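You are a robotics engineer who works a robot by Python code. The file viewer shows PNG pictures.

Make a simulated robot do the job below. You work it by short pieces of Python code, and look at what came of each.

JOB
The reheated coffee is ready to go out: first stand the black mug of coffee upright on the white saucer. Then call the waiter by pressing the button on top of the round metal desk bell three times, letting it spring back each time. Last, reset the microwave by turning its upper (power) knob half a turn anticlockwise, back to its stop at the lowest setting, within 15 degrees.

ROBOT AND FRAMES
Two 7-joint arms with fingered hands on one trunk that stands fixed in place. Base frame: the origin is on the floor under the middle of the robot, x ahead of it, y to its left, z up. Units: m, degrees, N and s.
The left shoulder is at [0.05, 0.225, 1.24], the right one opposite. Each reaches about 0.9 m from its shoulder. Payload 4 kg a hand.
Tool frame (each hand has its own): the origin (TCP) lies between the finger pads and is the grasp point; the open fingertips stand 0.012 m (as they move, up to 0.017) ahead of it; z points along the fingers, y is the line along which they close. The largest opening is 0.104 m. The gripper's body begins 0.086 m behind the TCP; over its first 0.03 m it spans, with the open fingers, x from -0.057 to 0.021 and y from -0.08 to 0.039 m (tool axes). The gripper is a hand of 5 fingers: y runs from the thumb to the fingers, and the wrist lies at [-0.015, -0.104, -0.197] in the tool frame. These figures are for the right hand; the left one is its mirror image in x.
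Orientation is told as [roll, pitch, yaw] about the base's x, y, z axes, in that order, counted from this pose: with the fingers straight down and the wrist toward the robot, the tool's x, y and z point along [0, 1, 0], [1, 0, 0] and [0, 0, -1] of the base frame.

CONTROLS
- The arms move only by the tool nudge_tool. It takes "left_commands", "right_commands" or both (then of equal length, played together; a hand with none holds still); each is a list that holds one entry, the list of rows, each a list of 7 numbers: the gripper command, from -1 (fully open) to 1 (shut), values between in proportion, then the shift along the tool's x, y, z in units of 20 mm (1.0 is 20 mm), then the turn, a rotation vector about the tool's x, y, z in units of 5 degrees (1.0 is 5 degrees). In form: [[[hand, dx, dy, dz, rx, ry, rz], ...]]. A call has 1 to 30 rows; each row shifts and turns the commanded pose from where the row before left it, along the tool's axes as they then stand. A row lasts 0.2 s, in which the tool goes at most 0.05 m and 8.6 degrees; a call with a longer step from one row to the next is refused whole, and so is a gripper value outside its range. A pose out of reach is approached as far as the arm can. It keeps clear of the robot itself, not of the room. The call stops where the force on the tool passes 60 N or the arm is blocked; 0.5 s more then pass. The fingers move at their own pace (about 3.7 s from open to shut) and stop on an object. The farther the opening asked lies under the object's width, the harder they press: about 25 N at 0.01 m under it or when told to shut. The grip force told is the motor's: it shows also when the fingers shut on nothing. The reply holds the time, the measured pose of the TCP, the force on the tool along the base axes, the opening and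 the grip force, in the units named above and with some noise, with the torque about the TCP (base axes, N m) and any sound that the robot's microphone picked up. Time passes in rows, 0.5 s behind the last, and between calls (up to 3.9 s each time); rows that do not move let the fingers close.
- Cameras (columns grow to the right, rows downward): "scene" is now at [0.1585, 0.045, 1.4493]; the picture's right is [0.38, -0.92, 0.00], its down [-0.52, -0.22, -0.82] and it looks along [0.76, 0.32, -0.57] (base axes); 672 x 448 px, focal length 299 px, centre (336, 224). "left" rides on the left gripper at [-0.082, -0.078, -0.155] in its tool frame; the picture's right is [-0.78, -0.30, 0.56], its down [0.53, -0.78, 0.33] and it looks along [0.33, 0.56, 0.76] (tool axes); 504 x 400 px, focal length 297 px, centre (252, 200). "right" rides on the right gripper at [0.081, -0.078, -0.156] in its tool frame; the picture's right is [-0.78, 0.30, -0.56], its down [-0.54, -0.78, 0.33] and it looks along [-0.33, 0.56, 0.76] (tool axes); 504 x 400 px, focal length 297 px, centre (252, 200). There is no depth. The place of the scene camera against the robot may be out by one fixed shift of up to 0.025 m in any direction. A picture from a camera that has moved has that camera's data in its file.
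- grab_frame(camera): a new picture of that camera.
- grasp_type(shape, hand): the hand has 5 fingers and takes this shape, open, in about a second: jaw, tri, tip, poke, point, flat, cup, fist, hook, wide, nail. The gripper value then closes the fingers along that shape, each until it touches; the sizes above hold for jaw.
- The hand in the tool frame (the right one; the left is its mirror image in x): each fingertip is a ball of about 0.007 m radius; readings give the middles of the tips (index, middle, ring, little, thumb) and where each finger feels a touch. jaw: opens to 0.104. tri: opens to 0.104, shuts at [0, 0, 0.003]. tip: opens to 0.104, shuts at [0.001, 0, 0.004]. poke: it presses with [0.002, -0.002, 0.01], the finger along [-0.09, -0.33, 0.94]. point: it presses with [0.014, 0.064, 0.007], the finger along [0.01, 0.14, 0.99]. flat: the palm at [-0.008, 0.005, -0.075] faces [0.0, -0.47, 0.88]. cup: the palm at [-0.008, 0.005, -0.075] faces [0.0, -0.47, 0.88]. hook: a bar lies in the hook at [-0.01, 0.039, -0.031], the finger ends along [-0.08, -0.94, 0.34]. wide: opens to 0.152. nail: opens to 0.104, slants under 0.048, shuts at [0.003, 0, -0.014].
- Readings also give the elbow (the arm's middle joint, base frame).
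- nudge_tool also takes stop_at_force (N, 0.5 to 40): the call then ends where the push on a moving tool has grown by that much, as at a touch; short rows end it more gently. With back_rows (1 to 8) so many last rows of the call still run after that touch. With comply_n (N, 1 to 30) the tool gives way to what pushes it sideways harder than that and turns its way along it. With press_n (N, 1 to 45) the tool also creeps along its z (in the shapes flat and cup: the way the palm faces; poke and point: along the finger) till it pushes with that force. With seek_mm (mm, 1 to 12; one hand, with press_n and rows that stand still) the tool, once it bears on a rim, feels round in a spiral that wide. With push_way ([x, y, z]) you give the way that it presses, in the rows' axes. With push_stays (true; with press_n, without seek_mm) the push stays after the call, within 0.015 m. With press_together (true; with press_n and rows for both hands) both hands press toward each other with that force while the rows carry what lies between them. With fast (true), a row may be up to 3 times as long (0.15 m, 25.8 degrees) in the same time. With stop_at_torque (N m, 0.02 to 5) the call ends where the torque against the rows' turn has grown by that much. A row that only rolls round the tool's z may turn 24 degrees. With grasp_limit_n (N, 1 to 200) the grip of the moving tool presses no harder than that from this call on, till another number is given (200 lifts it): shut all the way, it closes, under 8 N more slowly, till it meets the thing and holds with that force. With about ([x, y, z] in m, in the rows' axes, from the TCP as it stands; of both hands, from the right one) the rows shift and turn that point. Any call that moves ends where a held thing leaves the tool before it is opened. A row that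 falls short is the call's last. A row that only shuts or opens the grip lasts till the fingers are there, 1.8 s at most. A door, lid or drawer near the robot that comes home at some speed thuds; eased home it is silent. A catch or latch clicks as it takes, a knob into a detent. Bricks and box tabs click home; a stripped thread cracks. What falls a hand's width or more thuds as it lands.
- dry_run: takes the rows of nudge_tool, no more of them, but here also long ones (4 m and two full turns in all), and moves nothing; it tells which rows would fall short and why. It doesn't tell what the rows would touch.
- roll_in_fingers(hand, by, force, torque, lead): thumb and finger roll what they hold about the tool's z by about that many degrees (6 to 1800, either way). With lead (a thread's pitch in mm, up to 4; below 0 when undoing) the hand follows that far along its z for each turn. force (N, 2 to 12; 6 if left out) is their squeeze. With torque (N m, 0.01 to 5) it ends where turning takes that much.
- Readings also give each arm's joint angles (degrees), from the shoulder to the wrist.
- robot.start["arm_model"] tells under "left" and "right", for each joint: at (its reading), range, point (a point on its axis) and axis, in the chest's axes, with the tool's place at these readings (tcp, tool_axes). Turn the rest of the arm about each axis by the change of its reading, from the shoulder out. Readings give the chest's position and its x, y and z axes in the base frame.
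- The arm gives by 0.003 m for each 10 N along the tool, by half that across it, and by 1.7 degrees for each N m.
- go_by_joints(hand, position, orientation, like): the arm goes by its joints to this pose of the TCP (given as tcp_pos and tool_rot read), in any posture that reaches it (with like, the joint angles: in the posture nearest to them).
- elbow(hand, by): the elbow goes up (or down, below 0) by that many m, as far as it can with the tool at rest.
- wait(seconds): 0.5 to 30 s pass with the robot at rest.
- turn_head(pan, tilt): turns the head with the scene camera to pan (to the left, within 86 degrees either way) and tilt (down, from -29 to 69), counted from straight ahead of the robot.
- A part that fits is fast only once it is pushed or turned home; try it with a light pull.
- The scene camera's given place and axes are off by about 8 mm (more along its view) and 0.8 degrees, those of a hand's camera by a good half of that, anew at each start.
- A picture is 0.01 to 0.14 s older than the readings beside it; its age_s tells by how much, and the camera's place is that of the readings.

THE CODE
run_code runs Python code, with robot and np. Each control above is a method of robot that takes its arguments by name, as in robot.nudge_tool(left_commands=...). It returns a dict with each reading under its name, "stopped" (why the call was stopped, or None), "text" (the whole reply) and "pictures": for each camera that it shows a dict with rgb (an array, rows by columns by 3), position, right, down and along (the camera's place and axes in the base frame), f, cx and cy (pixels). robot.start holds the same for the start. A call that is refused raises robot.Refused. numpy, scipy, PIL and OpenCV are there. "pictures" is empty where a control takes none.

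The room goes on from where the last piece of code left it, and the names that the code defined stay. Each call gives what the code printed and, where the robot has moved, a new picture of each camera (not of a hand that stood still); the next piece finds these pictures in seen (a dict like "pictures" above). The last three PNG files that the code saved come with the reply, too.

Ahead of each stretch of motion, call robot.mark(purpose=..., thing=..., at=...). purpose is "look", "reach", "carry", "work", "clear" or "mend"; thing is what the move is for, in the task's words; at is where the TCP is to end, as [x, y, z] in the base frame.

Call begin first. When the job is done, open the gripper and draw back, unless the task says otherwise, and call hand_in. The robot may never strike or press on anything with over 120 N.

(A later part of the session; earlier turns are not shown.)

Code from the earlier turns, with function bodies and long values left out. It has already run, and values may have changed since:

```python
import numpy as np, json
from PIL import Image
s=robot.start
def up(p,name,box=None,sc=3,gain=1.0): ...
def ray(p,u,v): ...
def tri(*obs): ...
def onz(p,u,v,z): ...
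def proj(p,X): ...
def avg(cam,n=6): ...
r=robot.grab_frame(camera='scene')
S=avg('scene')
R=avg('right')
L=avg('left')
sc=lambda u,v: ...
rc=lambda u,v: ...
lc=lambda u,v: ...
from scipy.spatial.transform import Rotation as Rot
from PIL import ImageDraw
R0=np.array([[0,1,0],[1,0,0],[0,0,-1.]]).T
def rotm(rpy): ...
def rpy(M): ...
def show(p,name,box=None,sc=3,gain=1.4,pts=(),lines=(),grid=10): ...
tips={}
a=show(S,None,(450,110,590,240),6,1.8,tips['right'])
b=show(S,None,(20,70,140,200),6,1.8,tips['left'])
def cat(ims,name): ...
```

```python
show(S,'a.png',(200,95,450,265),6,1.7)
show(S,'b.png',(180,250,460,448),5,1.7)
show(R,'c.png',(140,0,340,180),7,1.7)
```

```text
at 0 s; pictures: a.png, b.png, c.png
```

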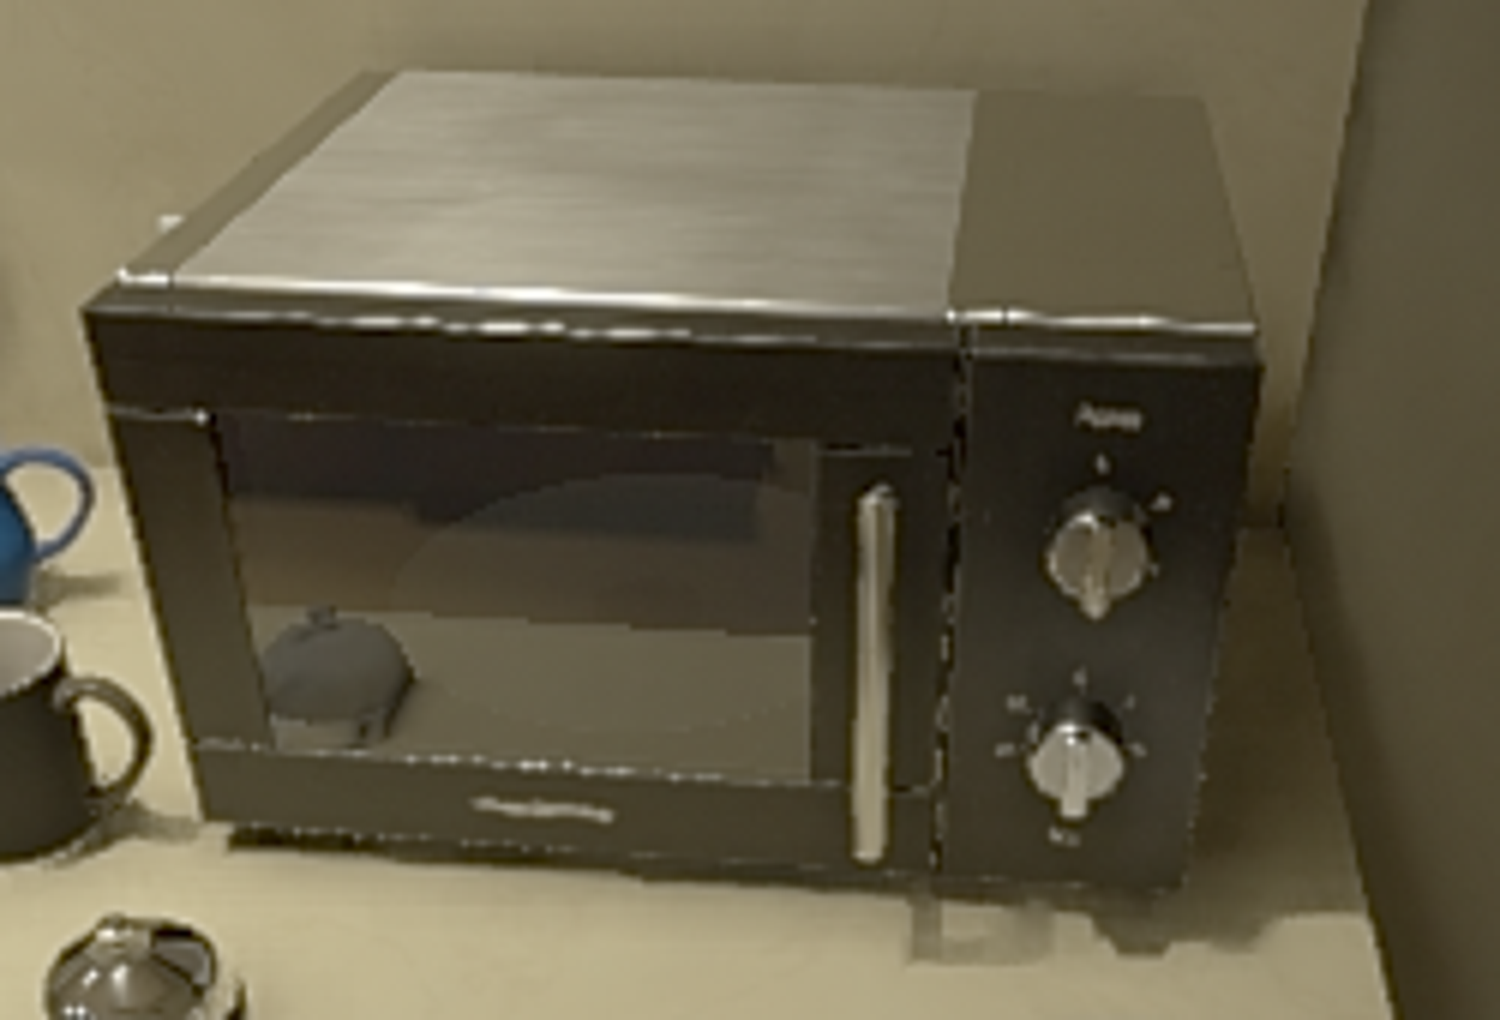

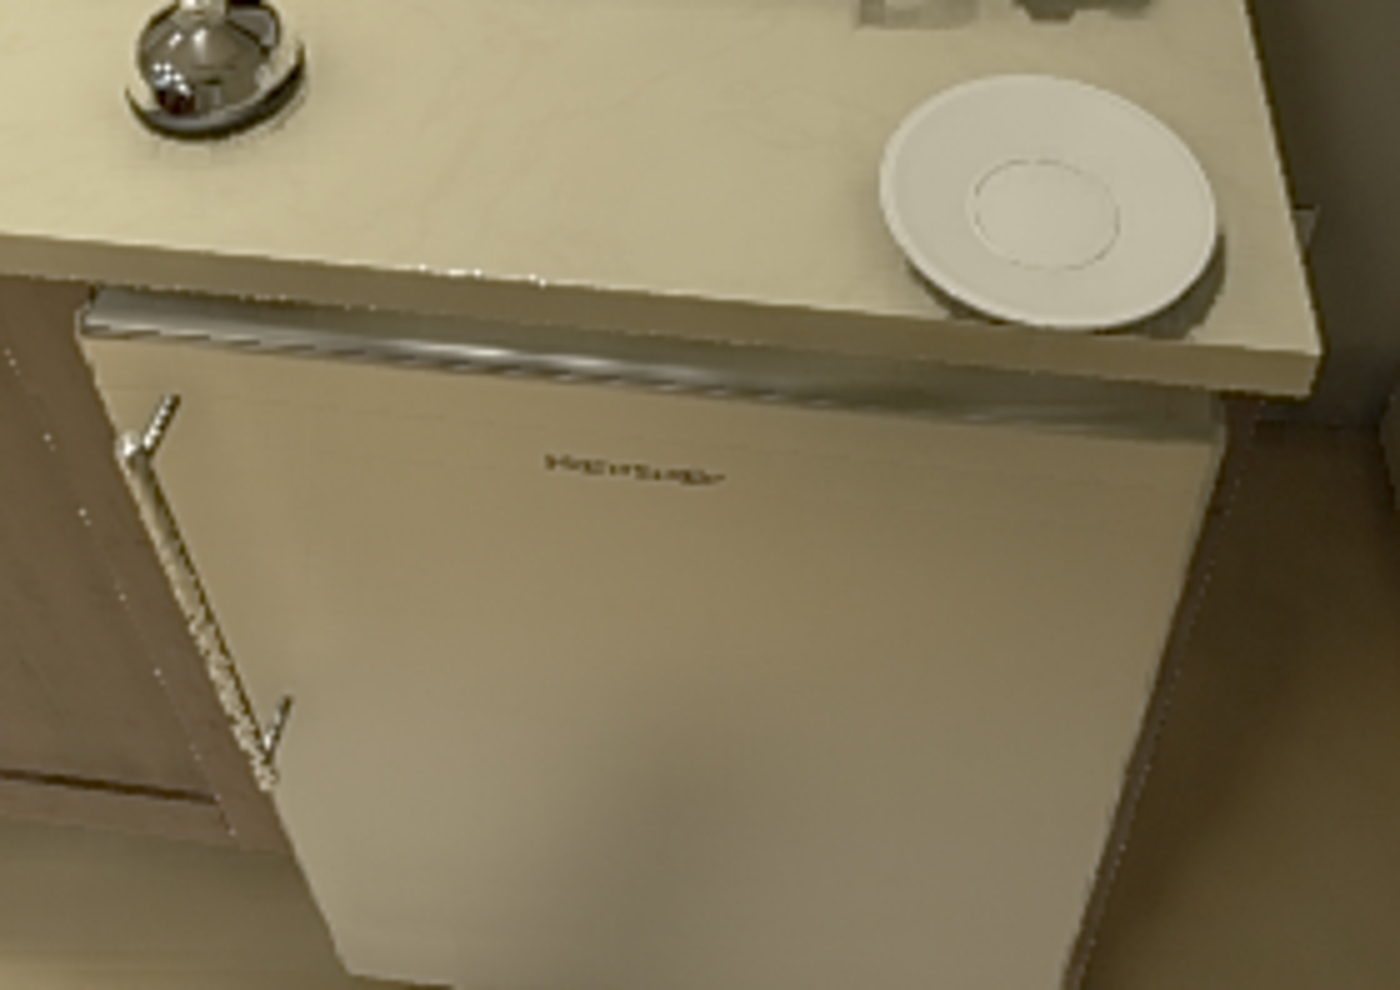

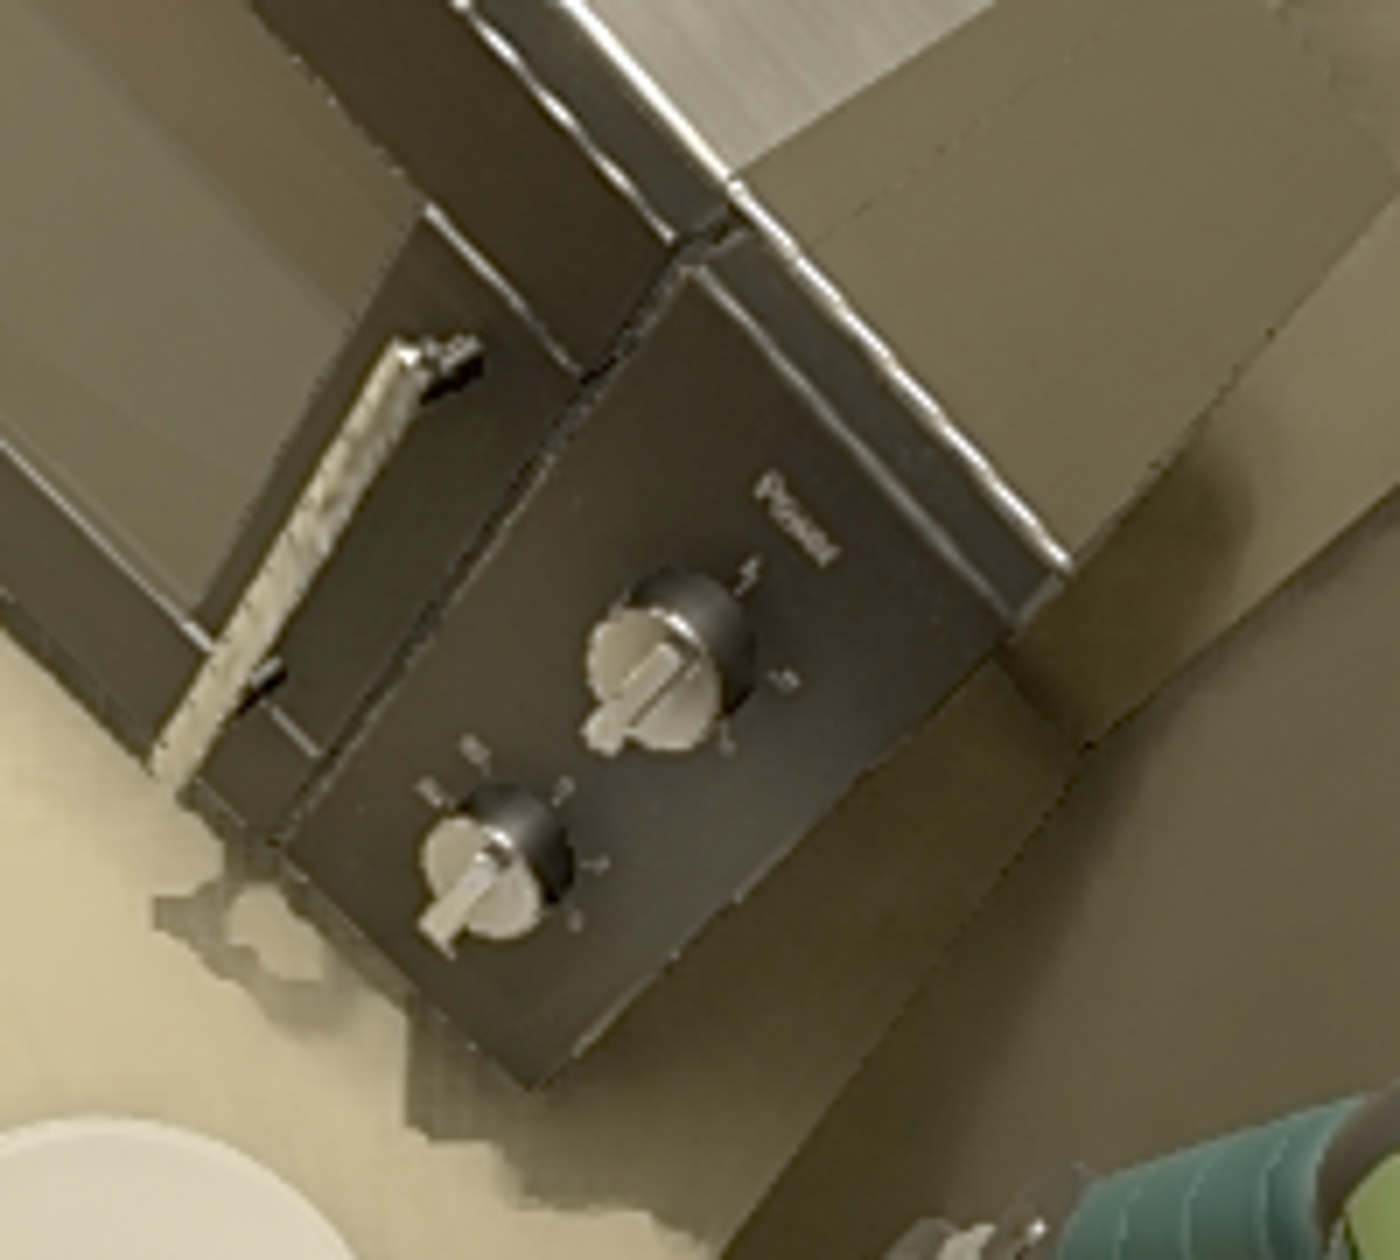

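```python
from scipy.optimize import least_squares
S['cam']='scene';R['cam']='right';L['cam']='left'
def Z(p,x0,y0,k): return lambda u,v:(p,x0+u/k,y0+v/k)
s1=Z(S,70,120,7);l1=Z(L,150,0,4);r1=Z(R,0,0,7);s2=Z(S,200,95,6);s3=Z(S,180,250,5);r2=Z(R,140,0,7)
OBS={
'sockTL':[s1(700,64),l1(25,300)],'sockTR':[s1(853,68),l1(106,231)],'sockBR':[s1(891,222),l1(192,315)],
'spout':[s1(752,355),l1(230,478)],
'dispTR':[s1(387,903),l1(375,962)],'dispBR':[s1(349,953),l1(380,1002)],'dispTL':[s1(234,893),l1(287,993)],
'tare':[s1(428,930),l1(414,968)],
'mwBL':[s1(1147,781),l1(750,603)],'mwTL':[s1(1007,189),l1(508,263)],'mwTL2':[s1(1050,146),l1(493,201)],
'winTL':[s1(1157,312),l1(672,279)],'winBL':[s1(1229,699),l1(803,514)],'mwL1':[s1(1036,308),l1(566,343)],'mwL2':[s1(1130,692),l1(720,560)],
'mugrim':[s1(878,592),l1(511,605)],
'logoL':[s2(472,801),l1(1020,449),r1(717,261)],'logoR':[s2(614,815),l1(1186,373),r1(897,444)],
'winBR':[s2(809,782),r1(1170,622)],'winTR':[s2(817,448),r2(427,207)],
'power':[s2(1109,418),r2(795,520)],'m0':[s2(1103,463),r2(750,573)],'m1':[s2(1162,501),r2(787,681)],
't0':[s2(1080,677),r2(564,789)],'t5':[s2(1017,703),r2(474,750)],'t4':[s2(1006,749),r2(428,790)],
'mwTR':[s2(1260,366),r2(1016,626)],'mwTR2':[s2(1255,329),r2(1072,568)],'mwBR':[s2(1183,889),r2(533,1090)],
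'steel':[s2(950,316),r2(730,182)],
'saucer':[s3(1045,214),rc(638,791)],'corner':[s3(1320,352),rc(738,1030)],'corner2':[s3(1308,395),rc(716,1043)],
'flogoL':[s3(545,461),r1(224,1148)],'flogoR':[s3(724,479),r1(474,1354)],
'fh1':[s3(174,399),l1(1000,1083)],'fh2':[s3(287,701),l1(1075,1154)],'fh0':[s3(128,443),l1(1021,1155)],
'knobU':[s2(1098,556),r2(654,680)],'knobL':[s2(1076,762),r2(480,877)],
}
sa=Z(S,450-120,110,6);sb=Z(S,20,70,6);rb=Z(R,170,140,4);lb=Z(L,160,140,4)
KN=[(tips['right'][0],sa(877,280),1.5),(tips['right'][1],sa(962,280),1.5),(tips['right'][2],sa(1048,260),1.5),(tips['right'][3],sa(1178,160),2),(tips['right'][4],sa(1315,615),4),
(tips['left'][0],sb(580,384),1.5),(tips['left'][1],sb(512,388),1.5),(tips['left'][2],sb(440,372),1.5),(tips['left'][3],sb(332,297),2),(tips['left'][4],sb(245,578),4),
(tips['right'][0],rb(380,207),2),(tips['right'][1],rb(445,256),2),(tips['right'][2],rb(525,292),2),(tips['right'][4],rb(172,920),5),
(tips['left'][0],lb(340,192),2),(tips['left'][1],lb(268,242),2),(tips['left'][2],lb(190,275),2),(tips['left'][4],lb(552,905),5)]
def corr(p,e):
    A=np.stack([p['right'],p['down'],p['along']],1);U,_,V=np.linalg.svd(A);A=U@V
    q=dict(p);q['position']=p['position']+A@e[:3];B=A@Rot.from_rotvec(e[3:6]).as_matrix()
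    q['right'],q['down'],q['along']=B.T;return q
ci={'scene':0,'right':1,'left':2}
def BA(OBS,KN,extra=None,verbose=True):
    names=list(OBS);X0=np.array([tri(*OBS[n])[0] for n in names])
    def res(x):
        E=x[:18].reshape(3,6);X=dict(zip(names,x[18:].reshape(-1,3)));r=[];C={}
        def c(p):
            if id(p) not in C:C[id(p)]=corr(p,E[ci[p['cam']]])
            return C[id(p)]
        for n in names:
            for p,u,v in OBS[n]: r+=list((proj(c(p),X[n])-[u,v])/0.6)
        for Xk,(p,u,v),sg in KN: r+=list((proj(c(p),Xk)-[u,v])/sg)
        r+=list(E[0,:3]/0.016)+list(E[0,3:]/np.radians(.6))
        for i in(1,2): r+=list(E[i,:3]/0.004)+list(E[i,3:]/np.radians(.4))
        if extra:r+=extra(X)
        return np.array(r)
    o=least_squares(res,np.r_[np.zeros(18),X0.ravel()],loss='soft_l1',x_scale=0.01)
    E=o.x[:18].reshape(3,6);X=dict(zip(names,o.x[18:].reshape(-1,3)))
    sd=np.sqrt(np.diag(np.linalg.inv(o.jac.T@o.jac)))
    if verbose:
        print('cost',o.cost,len(o.fun),len(o.x));print((E[:,:3]*1000).round(1),np.degrees(E[:,3:]).round(2))
        for i,n in enumerate(names):print(n,X[n].round(4),(sd[18+3*i:21+3*i]*1000).round(1),[np.round(proj(corr(p,E[ci[p['cam']]]),X[n])-[u,v],1).tolist() for p,u,v in OBS[n]])
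        print([np.round(proj(corr(p,E[ci[p['cam']]]),Xk)-[u,v],1).tolist() for Xk,(p,u,v),sg in KN])
    return E,X
def extra(X):
    r=[]
    for a,b in[('mwBL','mwBR'),('mwTL','mwTR'),('mwTL2','mwTR2'),('winBL','winBR'),('winTL','winTR'),('sockTL','sockTR')]: r.append((X[a][2]-X[b][2])/0.001)
    for a,b in[('mwBL','mwTL'),('mwBR','mwTR'),('fh1','fh2')]: r+=list((X[a]-X[b])[:2]/0.001)
    return r
E,X=BA(OBS,KN,extra)
```

```text
cost 11.953666267412387 230 138
[[-12.7  11.3   5.9]
 [ -0.3  -5.5   4.6]
 [ -6.5  -2.3   7.3]] [[-0.76  0.16 -0.28]
 [ 0.1   0.08 -0.23]
 [ 0.22  0.07 -0.44]]
sockTL [0.9404 1.0457 1.0782] [17.3 20.4 10.4] [[0.3, 0.0], [-0.2, 0.2]]
sockTR [0.9669 0.9696 1.0781] [17.8 18.2 10.4] [[-0.2, -0.0], [0.1, -0.1]]
sockBR [0.967  0.9719 0.9924] [16.9 17.7 12.1] [[-0.1, 0.1], [0.0, -0.1]]
spout [0.7929 0.8894 1.0032] [10.  12.3  9.4] [[-0.2, 0.1], [0.0, -0.1]]
dispTR [0.4936 0.7866 0.9316] [3.1 6.3 6.3] [[-0.0, 0.0], [0.0, -0.0]]
dispBR [0.4739 0.7864 0.923 ] [3.1 6.3 6.3] [[-0.2, 0.1], [0.1, -0.2]]
dispTL [0.4785 0.8496 0.9278] [3.4 7.5 6.7] [[0.2, -0.0], [-0.1, 0.2]]
tare [0.4899 0.7619 0.9296] [3.  5.9 6.1] [[-0.1, 0.0], [0.1, -0.1]]
mwBL [0.6722 0.5829 0.9245] [3.6 3.7 5.6] [[0.3, 0.0], [-0.1, 0.0]]
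mwTL [0.6724 0.5828 1.1747] [3.6 3.6 3.3] [[0.1, -0.3], [0.0, 0.2]]
mwTL2 [0.7031 0.5904 1.1768] [4.4 3.9 3.8] [[-0.0, 0.3], [-0.1, -0.1]]
winTL [0.6841 0.5409 1.1315] [3.7 3.2 3.7] [[-0.2, 0.2], [0.0, -0.1]]
winBL [0.6857 0.5431 0.9684] [4.5 3.7 5.9] [[0.5, -0.4], [-0.1, 0.4]]
mwL1 [0.6721 0.5823 1.1314] [4.1 3.8 4.1] [[0.1, -0.1], [-0.0, 0.1]]
mwL2 [0.6724 0.5823 0.9681] [4.3 4.2 5.9] [[-0.1, 0.1], [0.0, -0.1]]
mugrim [0.6481 0.6731 1.0068] [4.4 5.3 5.9] [[0.1, -0.1], [-0.0, 0.1]]
logoL [0.7055 0.4537 0.9498] [3.9 3.  5.2] [[-0.0, 0.0], [0.0, 0.1], [0.1, -0.1]]
logoR [0.7236 0.3905 0.948 ] [4.1 2.7 5.2] [[-0.1, -0.1], [0.0, 0.1], [0.2, -0.0]]
winBR [0.7556 0.3068 0.9684] [5.5 3.  5.9] [[0.2, 0.1], [-0.1, -0.2]]
winTR [0.7555 0.3046 1.1315] [4.9 2.7 3.8] [[-0.1, -0.0], [0.0, 0.0]]
power [0.7799 0.1951 1.1536] [7.6 2.6 5. ] [[-0.0, -0.0], [0.0, 0.0]]
m0 [0.7772 0.1943 1.1358] [7.7 2.6 5.3] [[0.2, 0.2], [-0.0, -0.2]]
m1 [0.7856 0.1716 1.1204] [7.9 2.4 5.6] [[0.2, 0.1], [-0.1, -0.2]]
t0 [0.7796 0.1951 1.0376] [7.8 2.6 6.8] [[0.1, 0.1], [-0.0, -0.1]]
t5 [0.7721 0.2195 1.0233] [7.5 2.9 6.9] [[-0.0, -0.0], [0.0, 0.0]]
t4 [0.7686 0.2216 1.0013] [7.5 2.9 7.2] [[0.0, 0.0], [-0.0, -0.0]]
mwTR [0.8018 0.1445 1.1746] [5.3 1.7 3.3] [[0.3, -0.1], [-0.0, 0.1]]
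mwTR2 [0.8327 0.153  1.1766] [6.8 2.  3.8] [[0.3, -0.2], [-0.2, -0.1]]
mwBR [0.8018 0.1441 0.9245] [5.3 1.8 5.7] [[-0.4, -0.1], [-0.1, 0.0]]
steel [0.7979 0.2669 1.177 ] [8.6 4.  5.2] [[-0.3, -0.3], [0.0, 0.2]]
saucer [0.6297 0.1209 0.9147] [5.1 1.6 7.4] [[-0.1, -0.1], [0.1, 0.1]]
corner [ 0.6052 -0.0041  0.9095] [5.  1.9 7.5] [[-0.0, -0.0], [0.0, 0.0]]
corner2 [ 0.6037 -0.0049  0.8825] [5.1 2.  8.1] [[-0.0, -0.0], [0.0, 0.0]]
flogoL [0.5078 0.3249 0.7743] [4.1 3.6 9.8] [[-0.0, -0.0], [0.0, 0.0]]
flogoR [0.5303 0.239  0.7789] [4.4 2.7 9.8] [[-0.2, -0.1], [0.1, 0.1]]
fh1 [0.4553 0.5024 0.7946] [3.  3.5 6.9] [[-0.2, 0.1], [-0.0, -0.2]]
fh2 [0.4553 0.5026 0.4934] [ 3.2  3.7 11. ] [[-0.2, 0.1], [0.2, -0.2]]
fh0 [0.4196 0.4929 0.8132] [2.5 3.1 6.1] [[-0.1, 0.0], [0.1, -0.1]]
knobU [0.7607 0.1889 1.1051] [7.1 2.4 5.5] [[0.2, 0.1], [-0.0, -0.1]]
knobL [0.7596 0.1892 1.0094] [7.3 2.5 7. ] [[-0.1, -0.1], [0.0, 0.1]]
[[-0.3, -1.0], [-0.3, 0.1], [0.5, 0.2], [-1.1, -0.1], [0.7, -1.3], [0.4, 0.7], [0.5, 0.5], [-0.8, 0.6], [0.2, 1.0], [0.1, 1.0], [0.4, -1.0], [0.2, -0.1], [-0.7, 1.3], [1.0, -1.8], [-0.7, -0.2], [0.5, -0.9], [-1.3, 0.2], [0.2, -0.2]]
at 0 s; pictures: none, as the robot has not moved
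```

```python
def C(p,cam=None):
    cam=cam or p['cam'];q=corr(p,E[ci[cam]]);q['cam']=cam;return q
Sc,Rc,Lc=C(S),C(R),C(L)
def circ(c,r,n=60,a=(1,0,0),b=(0,1,0)):
    t=np.linspace(0,2*np.pi,n)[:,None];return np.array(c)+r*(np.cos(t)*np.array(a)+np.sin(t)*np.array(b))
def fitc(pts):
    pts=np.array(pts)[:,:2];A=np.c_[2*pts,np.ones(len(pts))];x=np.linalg.lstsq(A,(pts**2).sum(1),rcond=None)[0]
    r=np.sqrt(x[2]+x[0]**2+x[1]**2);return x[:2].round(4),round(r,4),np.round(np.linalg.norm(pts-x[:2],axis=1)-r,4)
l8=Z(Lc,245,115,8);s7=Z(Sc,70,120,7);s5=Z(Sc,180,250,5)
print('rim L',fitc([onz(*l8(*q),1.007) for q in[(116,345),(150,238),(220,170),(295,148),(365,180),(400,255),(372,345),(305,412),(220,437),(150,415)]]))
print('base L',fitc([onz(*l8(*q),0.912) for q in[(340,558),(390,573),(450,558),(500,515),(530,460)]]))
print('base S',fitc([onz(*s7(*q),0.912) for q in[(845,808),(875,828),(920,830),(970,818),(1010,790)]]))
print('bell L',fitc([onz(*l8(*q),0.912) for q in[(850,835),(910,874),(990,888),(1080,865),(1150,812),(1195,735),(1200,660)]]))
print('bell S',fitc([onz(*s7(*q),0.912) for q in[(965,1075),(1000,1097),(1050,1103),(1110,1090),(1160,1058),(1193,1012)]]))
print('saucer',fitc([onz(*s5(*q),0.928) for q in[(880,185),(920,108),(1025,73),(1150,110),(1217,215),(1170,298),(1070,330),(950,293)]]))
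print('saucer well',fitc([onz(*s5(*q),0.915) for q in[(973,205),(1040,160),(1118,218),(1055,268)]]))
print('wall floor',[onz(Sc,*q,0) for q in[(458,338),(470,400),(482,447)]], onz(Rc,170+297/4,140+400/4,0.08),onz(Rc,170,140+880/4,0.08))
print('counter edge',[onz(*s5(*q),0.91) for q in[(0,232),(660,291),(1320,352)]], onz(Lc,150+400/4,1195/4,.91),onz(Lc,504,905/4,.91),onz(Rc,0,730/7,.91))
mug=np.array([.648,.673]);
ln=[circ([*mug,1.007],.04),circ([*mug,.911],.038)]
show(Lc,'a.png',(245,115,405,235),8,1.5,lines=ln)
show(Sc,'b.png',(165,185,265,285),10,1.7,lines=ln)
```

```text
rim L (array([0.6483, 0.6755]), np.float64(0.0394), array([ 0.0001,  0.    ,  0.0008,  0.0002, -0.0017,  0.0002,  0.0008,
        0.0006, -0.0006, -0.0005]))
base L (array([0.6481, 0.6777]), np.float64(0.0349), array([-0.0001,  0.0001,  0.0002, -0.0003,  0.0002]))
base S (array([0.651 , 0.6788]), np.float64(0.035), array([ 0.0001, -0.0001, -0.0003,  0.0004, -0.0002]))
bell L (array([0.5584, 0.5287]), np.float64(0.0438), array([-0.0003,  0.0001,  0.0004, -0.    , -0.0004, -0.0001,  0.0002]))
bell S (array([0.5572, 0.5282]), np.float64(0.041), array([-0.0001, -0.0001,  0.0002,  0.0003, -0.0007,  0.0003]))
saucer (array([0.6321, 0.1219]), np.float64(0.0755), array([-0.0003, -0.0012,  0.0008,  0.0008, -0.0005, -0.0015,  0.0013,
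        0.0006]))
saucer well (array([0.6307, 0.1207]), np.float64(0.0325), array([ 0.0003, -0.0003,  0.0003, -0.0003]))
wall floor [array([ 1.2988, -0.1909,  0.    ]), array([ 0.9864, -0.2656,  0.    ]), array([ 0.8134, -0.3189, -0.    ])] [ 1.3255 -0.1949  0.08  ] [ 0.6616 -0.387   0.08  ]
counter edge [array([0.4401, 0.5542, 0.91  ]), array([0.526 , 0.2648, 0.91  ]), array([ 0.6048, -0.0041,  0.91  ])] [0.3756 0.7701 0.91  ] [0.5018 0.3469 0.91  ] [0.4903 0.3813 0.91  ]
at 0 s; pictures: a.png, b.png
```

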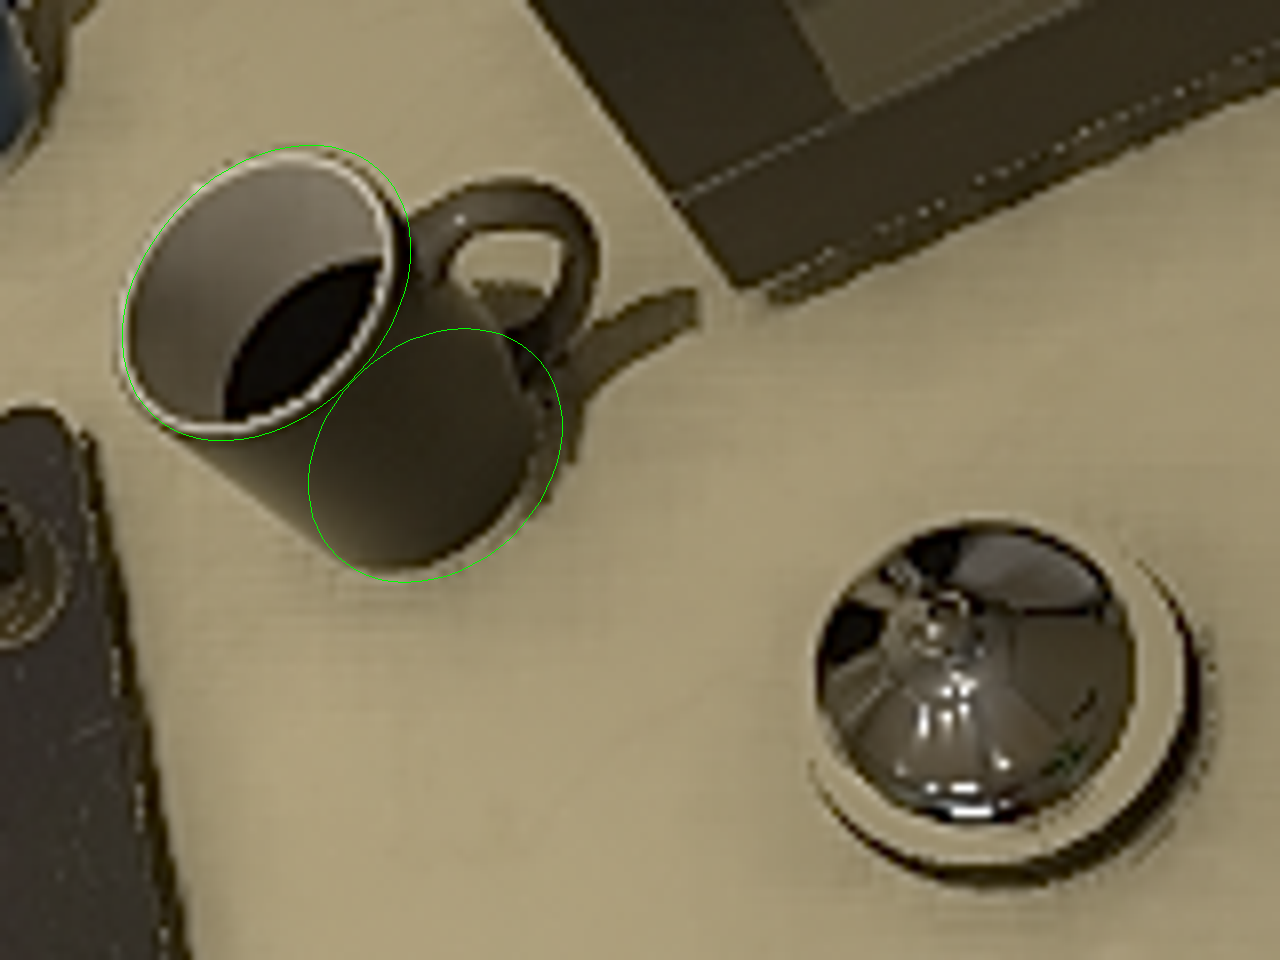

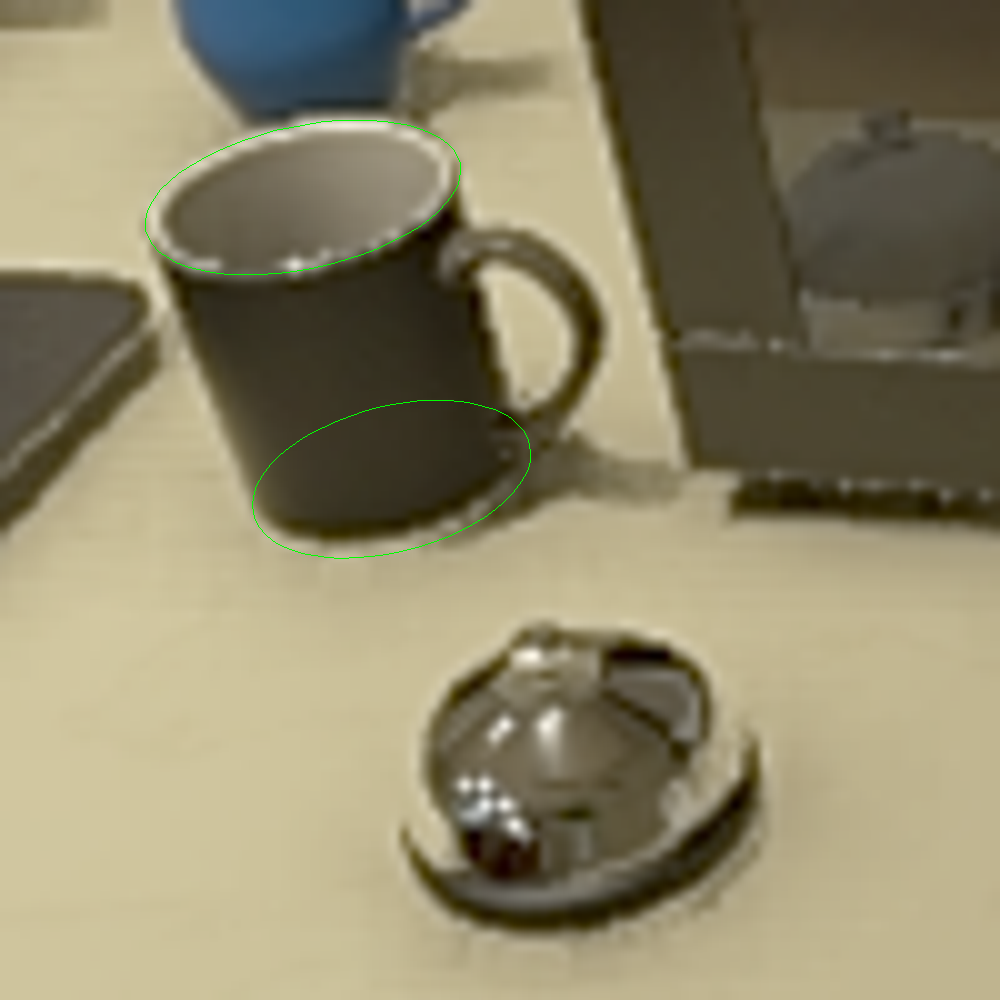

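```python
from scipy.interpolate import CubicSpline, PchipInterpolator
from scipy.spatial.transform import Slerp
sA=Z(Sc,330,110,6);rB=Z(Rc,170,140,4)
Mr=rotm(s['right_tool_rot']);pr=np.array(s['right_tcp_pos'])
for n,a,b in[('PIP',(925,95),(462,152)),('DIP',(872,212),(392,175)),('thIP',(1283,455),(207,852)),('thMP',(1380,180),(430,785))]:
    x,e=tri(sA(*a),rB(*b));print(n,(Mr.T@(x-pr)).round(4),e)
print('handle',tri(l8(578,225),s7(1074,665)),onz(*l8(470,207),0.99),'btn',tri(l8(905,578),s7(1045,908)))
print('door handle',tri(Z(Sc,200,95,6)(878,492),Z(Rc,140,0,7)(410,358)))
state=dict(s)
def upd(r):
    state.update({k:v for k,v in r.items() if k not in('pictures',)});return r
def pose(h): return np.array(state[h+'_tcp_pos']),rotm(state[h+'_tool_rot'])
def torows(p,M,poses,g):
    rows=[];g=np.broadcast_to(g,len(poses))
    for (q,N),gi in zip(poses,g):
        rows.append([float(gi),*map(float,M.T@(q-p)/0.02),*map(float,Rot.from_matrix(M.T@N).as_rotvec(degrees=True)/5)]);p,M=q,N
    return rows
def ease(n,a=.3):
    t=(np.arange(n)+.5)/n;v=np.minimum(1,np.minimum(t,1-t)/a);return np.cumsum(v)/v.sum()
def path(p,M,pts,N,n,a=.3):
    # clamped B-spline with pts as control points (corners rounded)
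    from scipy.interpolate import BSpline
    c=np.array([p]+[np.array(x,float) for x in pts]);k=min(2,len(c)-1)
    kn=np.r_[[0]*k,np.linspace(0,1,len(c)-k+1),[1]*k];Q=BSpline(kn,c,k)(np.linspace(0,1,400))
    d=np.r_[0,np.cumsum(np.linalg.norm(np.diff(Q,axis=0),axis=1))+1e-12*np.arange(1,400)];d/=d[-1]
    sl=Slerp([0,1],Rot.from_matrix([M,N]));u=np.clip(ease(n,a),0,1)
    return [(np.array([np.interp(x,d,Q[:,i]) for i in range(3)]),sl(x).as_matrix()) for x in u]
AM=s['arm_model'];CH=np.array([0,0,1.24])
def fk(h,q):
    m=AM[h];T=np.eye(3);t=np.zeros(3);P=[]
    for i in range(7):
        a=np.array(m['axis'][i]);a/=np.linalg.norm(a);c=np.array(m['point'][i]);P.append(T@c+t+CH)
        Ri=Rot.from_rotvec(a*np.radians(q[i]-m['at'][i])).as_matrix()
        t=t+T@(c-Ri@c);T=T@Ri
    return T@np.array(m['tcp'])+t+CH,T@np.array(m['tool_axes']).T,np.array(P)
def ik(h,p,M,q0,w=0.0005):
    lo,hi=np.array(AM[h]['range']).T
    def f(q):
        a,B,_=fk(h,q);return np.r_[(a-p)*10,Rot.from_matrix(M.T@B).as_rotvec(),(q-q0)*w*.1]
    o=least_squares(f,np.clip(q0,lo+2.1,hi-2.1),bounds=(lo+2,hi-2));return o.x,np.linalg.norm(o.fun[:6])
mug=np.array([.648,.675]);Mg=rotm([0,0,15])
pg=np.r_[mug,0.982]-Mg[:,0]*0.005
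p,M=pose('left')
ps=path(p,M,[[.56,.65,1.22],pg+[0,0,.13],pg+[0,0,.065]],Mg,14)
rows=torows(p,M,ps+[(pg,Mg),(pg+[-.02,0,.09],Mg),(np.array([.54,.6,1.07]),Mg),(np.array([.631,.121,1.05]),rotm([0,0,-10])),(np.array([.631,.121,.98]),rotm([0,0,-10]))],-1)
print(robot.dry_run(left_commands=[rows])['text'])
print(ik('left',pg,Mg,np.array(s['left_joint angles'])))
```

```text
PIP [ 0.0153  0.0443 -0.036 ] [0.0001, 0.0001]
DIP [ 0.0134  0.0533 -0.012 ] [0.0002, 0.0002]
thIP [ 0.0097 -0.053  -0.0188] [0.0003, 0.0003]
thMP [ 0.0055 -0.0438 -0.0524] [0.0002, 0.0002]
handle (array([0.6664, 0.6032, 0.9784]), [0.0014, 0.0014]) [0.6693 0.6266 0.99  ] btn (array([0.5695, 0.5371, 0.9547]), [0.0031, 0.0031])
door handle (array([0.7128, 0.2622, 1.1397]), [0.0005, 0.0005])
left hand would fall short: row 15, 18, 19 (row 15: joint 1, 5 at its end (1 is at the shoulder); short by 0.055 m and 0.0 degrees; another posture of the arm reaches the last pose)
left fingertips at the last pose, as now bent (base frame): [[0.689, 0.105, 0.977], [0.693, 0.122, 0.976], [0.697, 0.138, 0.98], [0.696, 0.154, 0.999], [0.575, 0.131, 0.978]]
(array([ 60.53781075,  47.24198358, -13.11194421,  35.51743294,
        44.53283382, -64.45862105, -17.57478406]), np.float64(5.683306916448715e-05))
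at 0 s; pictures: scene
```

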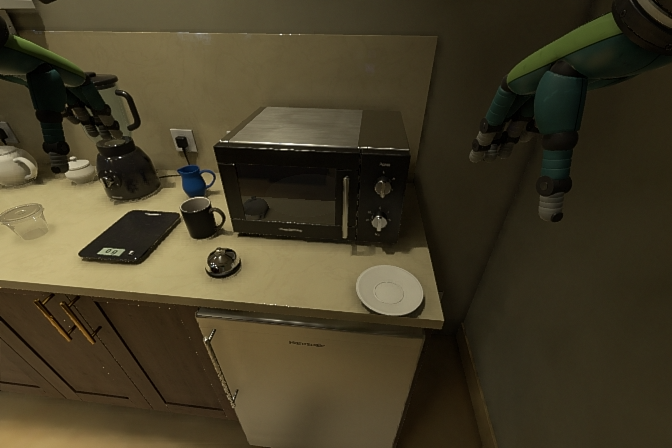

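```python
def side(yaw,tilt,roll=0):
    a,b=np.radians([yaw,tilt]);z=np.array([np.cos(a)*np.cos(b),np.sin(a)*np.cos(b),-np.sin(b)]);y=np.array([-np.sin(a),np.cos(a),0])
    return np.stack([np.cross(y,z),y,z],1)@Rot.from_euler('z',roll,degrees=True).as_matrix()
Mg=side(-25,28);fw=np.array([np.cos(np.radians(-25)),np.sin(np.radians(-25)),0])
pg=np.r_[mug,0.977]+fw*0.003
pre=pg-Mg[:,2]*0.085
p,M=pose('left');print(pre,rpy(Mg),Rot.from_matrix(M.T@Mg).magnitude()*57.3)
ps=path(p,M,[pre-Mg[:,2]*0.08+[0,0,.02],pre],Mg,20,.25)
Ms=side(-45,28)
rows=torows(p,M,ps+[(pg,Mg),(pg+[-.02,0,.09],Mg),(np.array([.54,.6,1.07]),Mg),(np.array([.631,.121,1.05]),Ms),(np.array([.631,.121,.98]),Ms)],-1)
print(robot.dry_run(left_commands=[rows])['text'])
q=np.array(s['left_joint angles'])
for a,B in ps+[(pg,Mg),(np.array([.54,.6,1.07]),Mg),(np.array([.631,.121,.98]),Ms)]:
    q,e=ik('left',a,B,q);print(a.round(3),q.round(0),round(e,3),fk('left',q)[2][3].round(2))
print([onz(*s7(*q),0.928) for q in[(770,655),(490,985),(55,945),(430,632)]])
```

```text
[0.58270003 0.70544988 1.01690508] [-62.   0.  65.] 71.65546733353337
every row is in reach
left fingertips at the last pose, as now bent (base frame): [[0.677, 0.158, 0.984], [0.673, 0.164, 0.969], [0.666, 0.173, 0.956], [0.647, 0.188, 0.951], [0.592, 0.078, 0.979]]
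[0.383 0.51  1.285] [  17.   90.   29.  111.   79. -106.   40.] 0.0 [0.06 0.57 1.26]
[0.387 0.516 1.28 ] [  17.   88.   29.  110.   77. -107.   40.] 0.0 [0.07 0.58 1.24]
[0.392 0.524 1.272] [  17.   85.   31.  110.   75. -107.   40.] 0.0 [0.07 0.57 1.22]
[0.4   0.537 1.26 ] [  16.   81.   32.  109.   71. -107.   39.] 0.0 [0.08 0.57 1.2 ]
[0.41  0.552 1.245] [  15.   76.   35.  108.   67. -106.   38.] 0.0 [0.09 0.57 1.17]
[0.421 0.57  1.228] [  14.   71.   37.  106.   63. -103.   37.] 0.0 [0.09 0.56 1.15]
[0.432 0.587 1.211] [  13.   67.   39.  104.   60. -100.   36.] 0.0 [0.09 0.55 1.12]
[0.444 0.603 1.193] [ 12.  64.  40. 102.  58. -96.  36.] 0.0 [0.09 0.54 1.1 ]
[0.456 0.619 1.176] [ 11.  60.  41. 100.  56. -92.  36.] 0.0 [0.1  0.54 1.08]
[0.468 0.635 1.158] [ 12.  57.  41.  97.  54. -88.  35.] 0.0 [0.1  0.53 1.07]
[0.481 0.65  1.14 ] [ 12.  55.  42.  94.  53. -84.  35.] 0.0 [0.1  0.52 1.06]
[0.494 0.665 1.122] [ 13.  52.  42.  90.  52. -79.  35.] 0.0 [0.11 0.51 1.04]
[0.508 0.678 1.103] [ 14.  50.  41.  86.  52. -74.  35.] 0.0 [0.12 0.5  1.03]
[0.523 0.69  1.084] [ 16.  47.  41.  82.  51. -70.  34.] 0.0 [0.13 0.49 1.02]
[0.538 0.7   1.065] [ 17.  45.  41.  78.  51. -65.  34.] 0.0 [0.14 0.48 1.02]
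[0.553 0.707 1.047] [ 19.  43.  41.  74.  51. -61.  33.] 0.0 [0.15 0.47 1.01]
[0.566 0.709 1.033] [ 21.  41.  40.  72.  51. -57.  33.] 0.0 [0.15 0.46 1.01]
[0.575 0.708 1.024] [ 22.  39.  40.  70.  51. -55.  33.] 0.0 [0.16 0.46 1.  ]
[0.581 0.706 1.019] [ 22.  38.  40.  69.  50. -54.  33.] 0.0 [0.16 0.45 1.  ]
[0.583 0.705 1.017] [ 22.  38.  40.  69.  50. -53.  34.] 0.0 [0.17 0.45 1.  ]
[0.651 0.674 0.977] [ 30.  34.  33.  59.  46. -45.  31.] 0.0 [0.21 0.43 1.  ]
[0.54 0.6  1.07] [ 15.  27.  44. 101.  38. -68.  50.] 0.0 [0.14 0.4  0.95]
[0.631 0.121 0.98 ] [ 11. -16.   4. 110.  -2. -53.  56.] 0.0 [0.14 0.13 0.91]
[array([0.6792, 0.7909, 0.928 ]), array([0.4787, 0.7172, 0.928 ]), array([0.4328, 0.8808, 0.928 ]), array([0.6344, 0.9438, 0.928 ])]
at 0 s; pictures: scene
```

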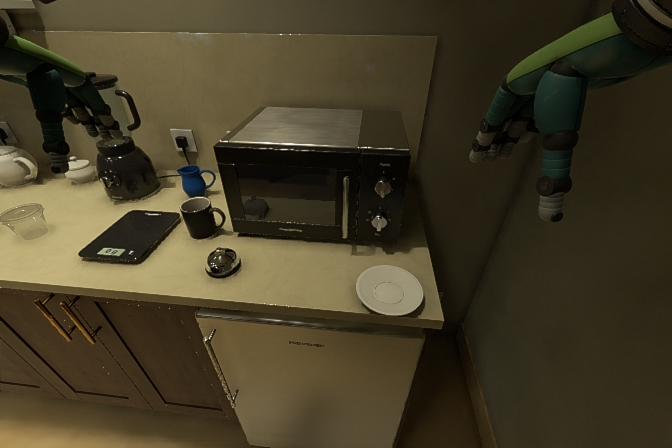

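```python
def rep(r,h):
    print('t',r.get('time'),'stopped',r.get('stopped'),*[f"{k[len(h)+1:]}={v}" for k,v in r.items() if k.startswith(h+'_')],*[f"{k}={v}" for k,v in r.items() if not k.startswith(('left_','right_','chest','head')) and k not in('time','stopped','text','pictures')],sep=' | ')
def go(h,ps,g,**kw):
    p,M=pose(h);r=upd(robot.nudge_tool(**{h+'_commands':[torows(p,M,ps,g)]},**kw));rep(r,h);return r
Mg=side(-25,22);pg=np.r_[mug,0.982]+fw*0.002;pre=pg-Mg[:,2]*0.08
p,M=pose('left');ps=path(p,M,[pre-Mg[:,2]*0.08+[0,0,.03],pre],Mg,16,.25)
d=robot.dry_run(left_commands=[torows(p,M,ps+[(pg,Mg),(pg+[-.02,0,.09],Mg),(np.array([.54,.6,1.07]),Mg),(np.array([.631,.121,1.05]),side(-45,22)),(np.array([.631,.121,.98]),side(-45,22))],-1)])['text'];print(d)
if d.startswith('every'):
    robot.mark(purpose='reach',thing='black mug of coffee',at=pg.tolist())
    r=go('left',ps,-1);print(r['text'])
    L1=avg('left');L1['cam']='left';S1=avg('scene');S1['cam']='scene'
    ln=[circ([*mug,1.007],.04),circ([*mug,.912],.036)]
    p,M=pose('left');tp=p+np.array(state['left_fingertips'])@M.T;tp1=tp
    show(C(L1),'a.png',None,3,1.5,lines=ln,pts=list(X.values())+list(tp))
    show(C(S1),'b.png',(100,160,270,290),8,1.7,lines=ln,pts=tp)
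```

```text
every row is in reach
left fingertips at the last pose, as now bent (base frame): [[0.677, 0.159, 0.985], [0.674, 0.163, 0.969], [0.667, 0.171, 0.955], [0.649, 0.185, 0.948], [0.592, 0.078, 0.98]]
t | 3.6 | stopped | None | tcp_pos=[0.5831, 0.7053, 1.0132] | tool_rot=[-68.1, 0.1, 65.1] | wrist_force=[0.3, -0.4, 0.6] | wrist_torque=[-0.03, 0.02, 0.01] | opening=0.1037 | gripper_force=0.0 | shape=jaw | fingertips=[[-0.0058, 0.0586, 0.0031], [0.0107, 0.0589, 0.0036], [0.0286, 0.0602, -0.0003], [0.0425, 0.0579, -0.0189], [-0.0004, -0.0589, 0.0025]] | joint angles=[24.3, 34.1, 45.7, 67.3, 53.3, -52.6, 27.2] | elbow=[0.1786, 0.4332, 0.9878] | left joints allow a turn about the tool's z of=[60.0, -100.0]
time: 3.6
left_tcp_pos: [0.5831, 0.7053, 1.0132]
left_tool_rot: [-68.1, 0.1, 65.1]
left_wrist_force: [0.3, -0.4, 0.6]
left_wrist_torque: [-0.03, 0.02, 0.01]
left_opening: 0.1037
left_gripper_force: 0.0
left_shape: jaw
left_fingertips: [[-0.0058, 0.0586, 0.0031], [0.0107, 0.0589, 0.0036], [0.0286, 0.0602, -0.0003], [0.0425, 0.0579, -0.0189], [-0.0004, -0.0589, 0.0025]]
left_joint angles: [24.3, 34.1, 45.7, 67.3, 53.3, -52.6, 27.2]
left_elbow: [0.1786, 0.4332, 0.9878]
right_tcp_pos: [0.4614, -0.0001, 1.3066]
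right_tool_rot: [-0.1, 0.0, 27.2]
right_wrist_force: [0.0, -1.0, 0.3]
right_wrist_torque: [-0.04, -0.02, 0.01]
right_opening: 0.104
right_gripper_force: 0.0
right_shape: jaw
right_fingertips: [[0.0064, 0.0586, 0.0023], [-0.011, 0.0589, 0.0042], [-0.0279, 0.0589, 0.0009], [-0.043, 0.057, -0.0191], [-0.0004, -0.0584, 0.0021]]
right_joint angles: [117.5, 27.4, -76.0, 104.1, 91.1, -86.6, 53.6]
right_elbow: [0.3314, -0.3703, 1.3923]
left joints allow a turn about the tool's z of: [60.0, -100.0]
chest position: [-0.0006, -0.0002, 1.241]
chest axes: [[1.0, 0.0, 0.0], [0.0, 1.0, 0.0], [0.0, 0.0, 1.0]]
head pan, tilt: [22.5, 34.6]
at 4 s; pictures: scene, left, a.png, b.png
```

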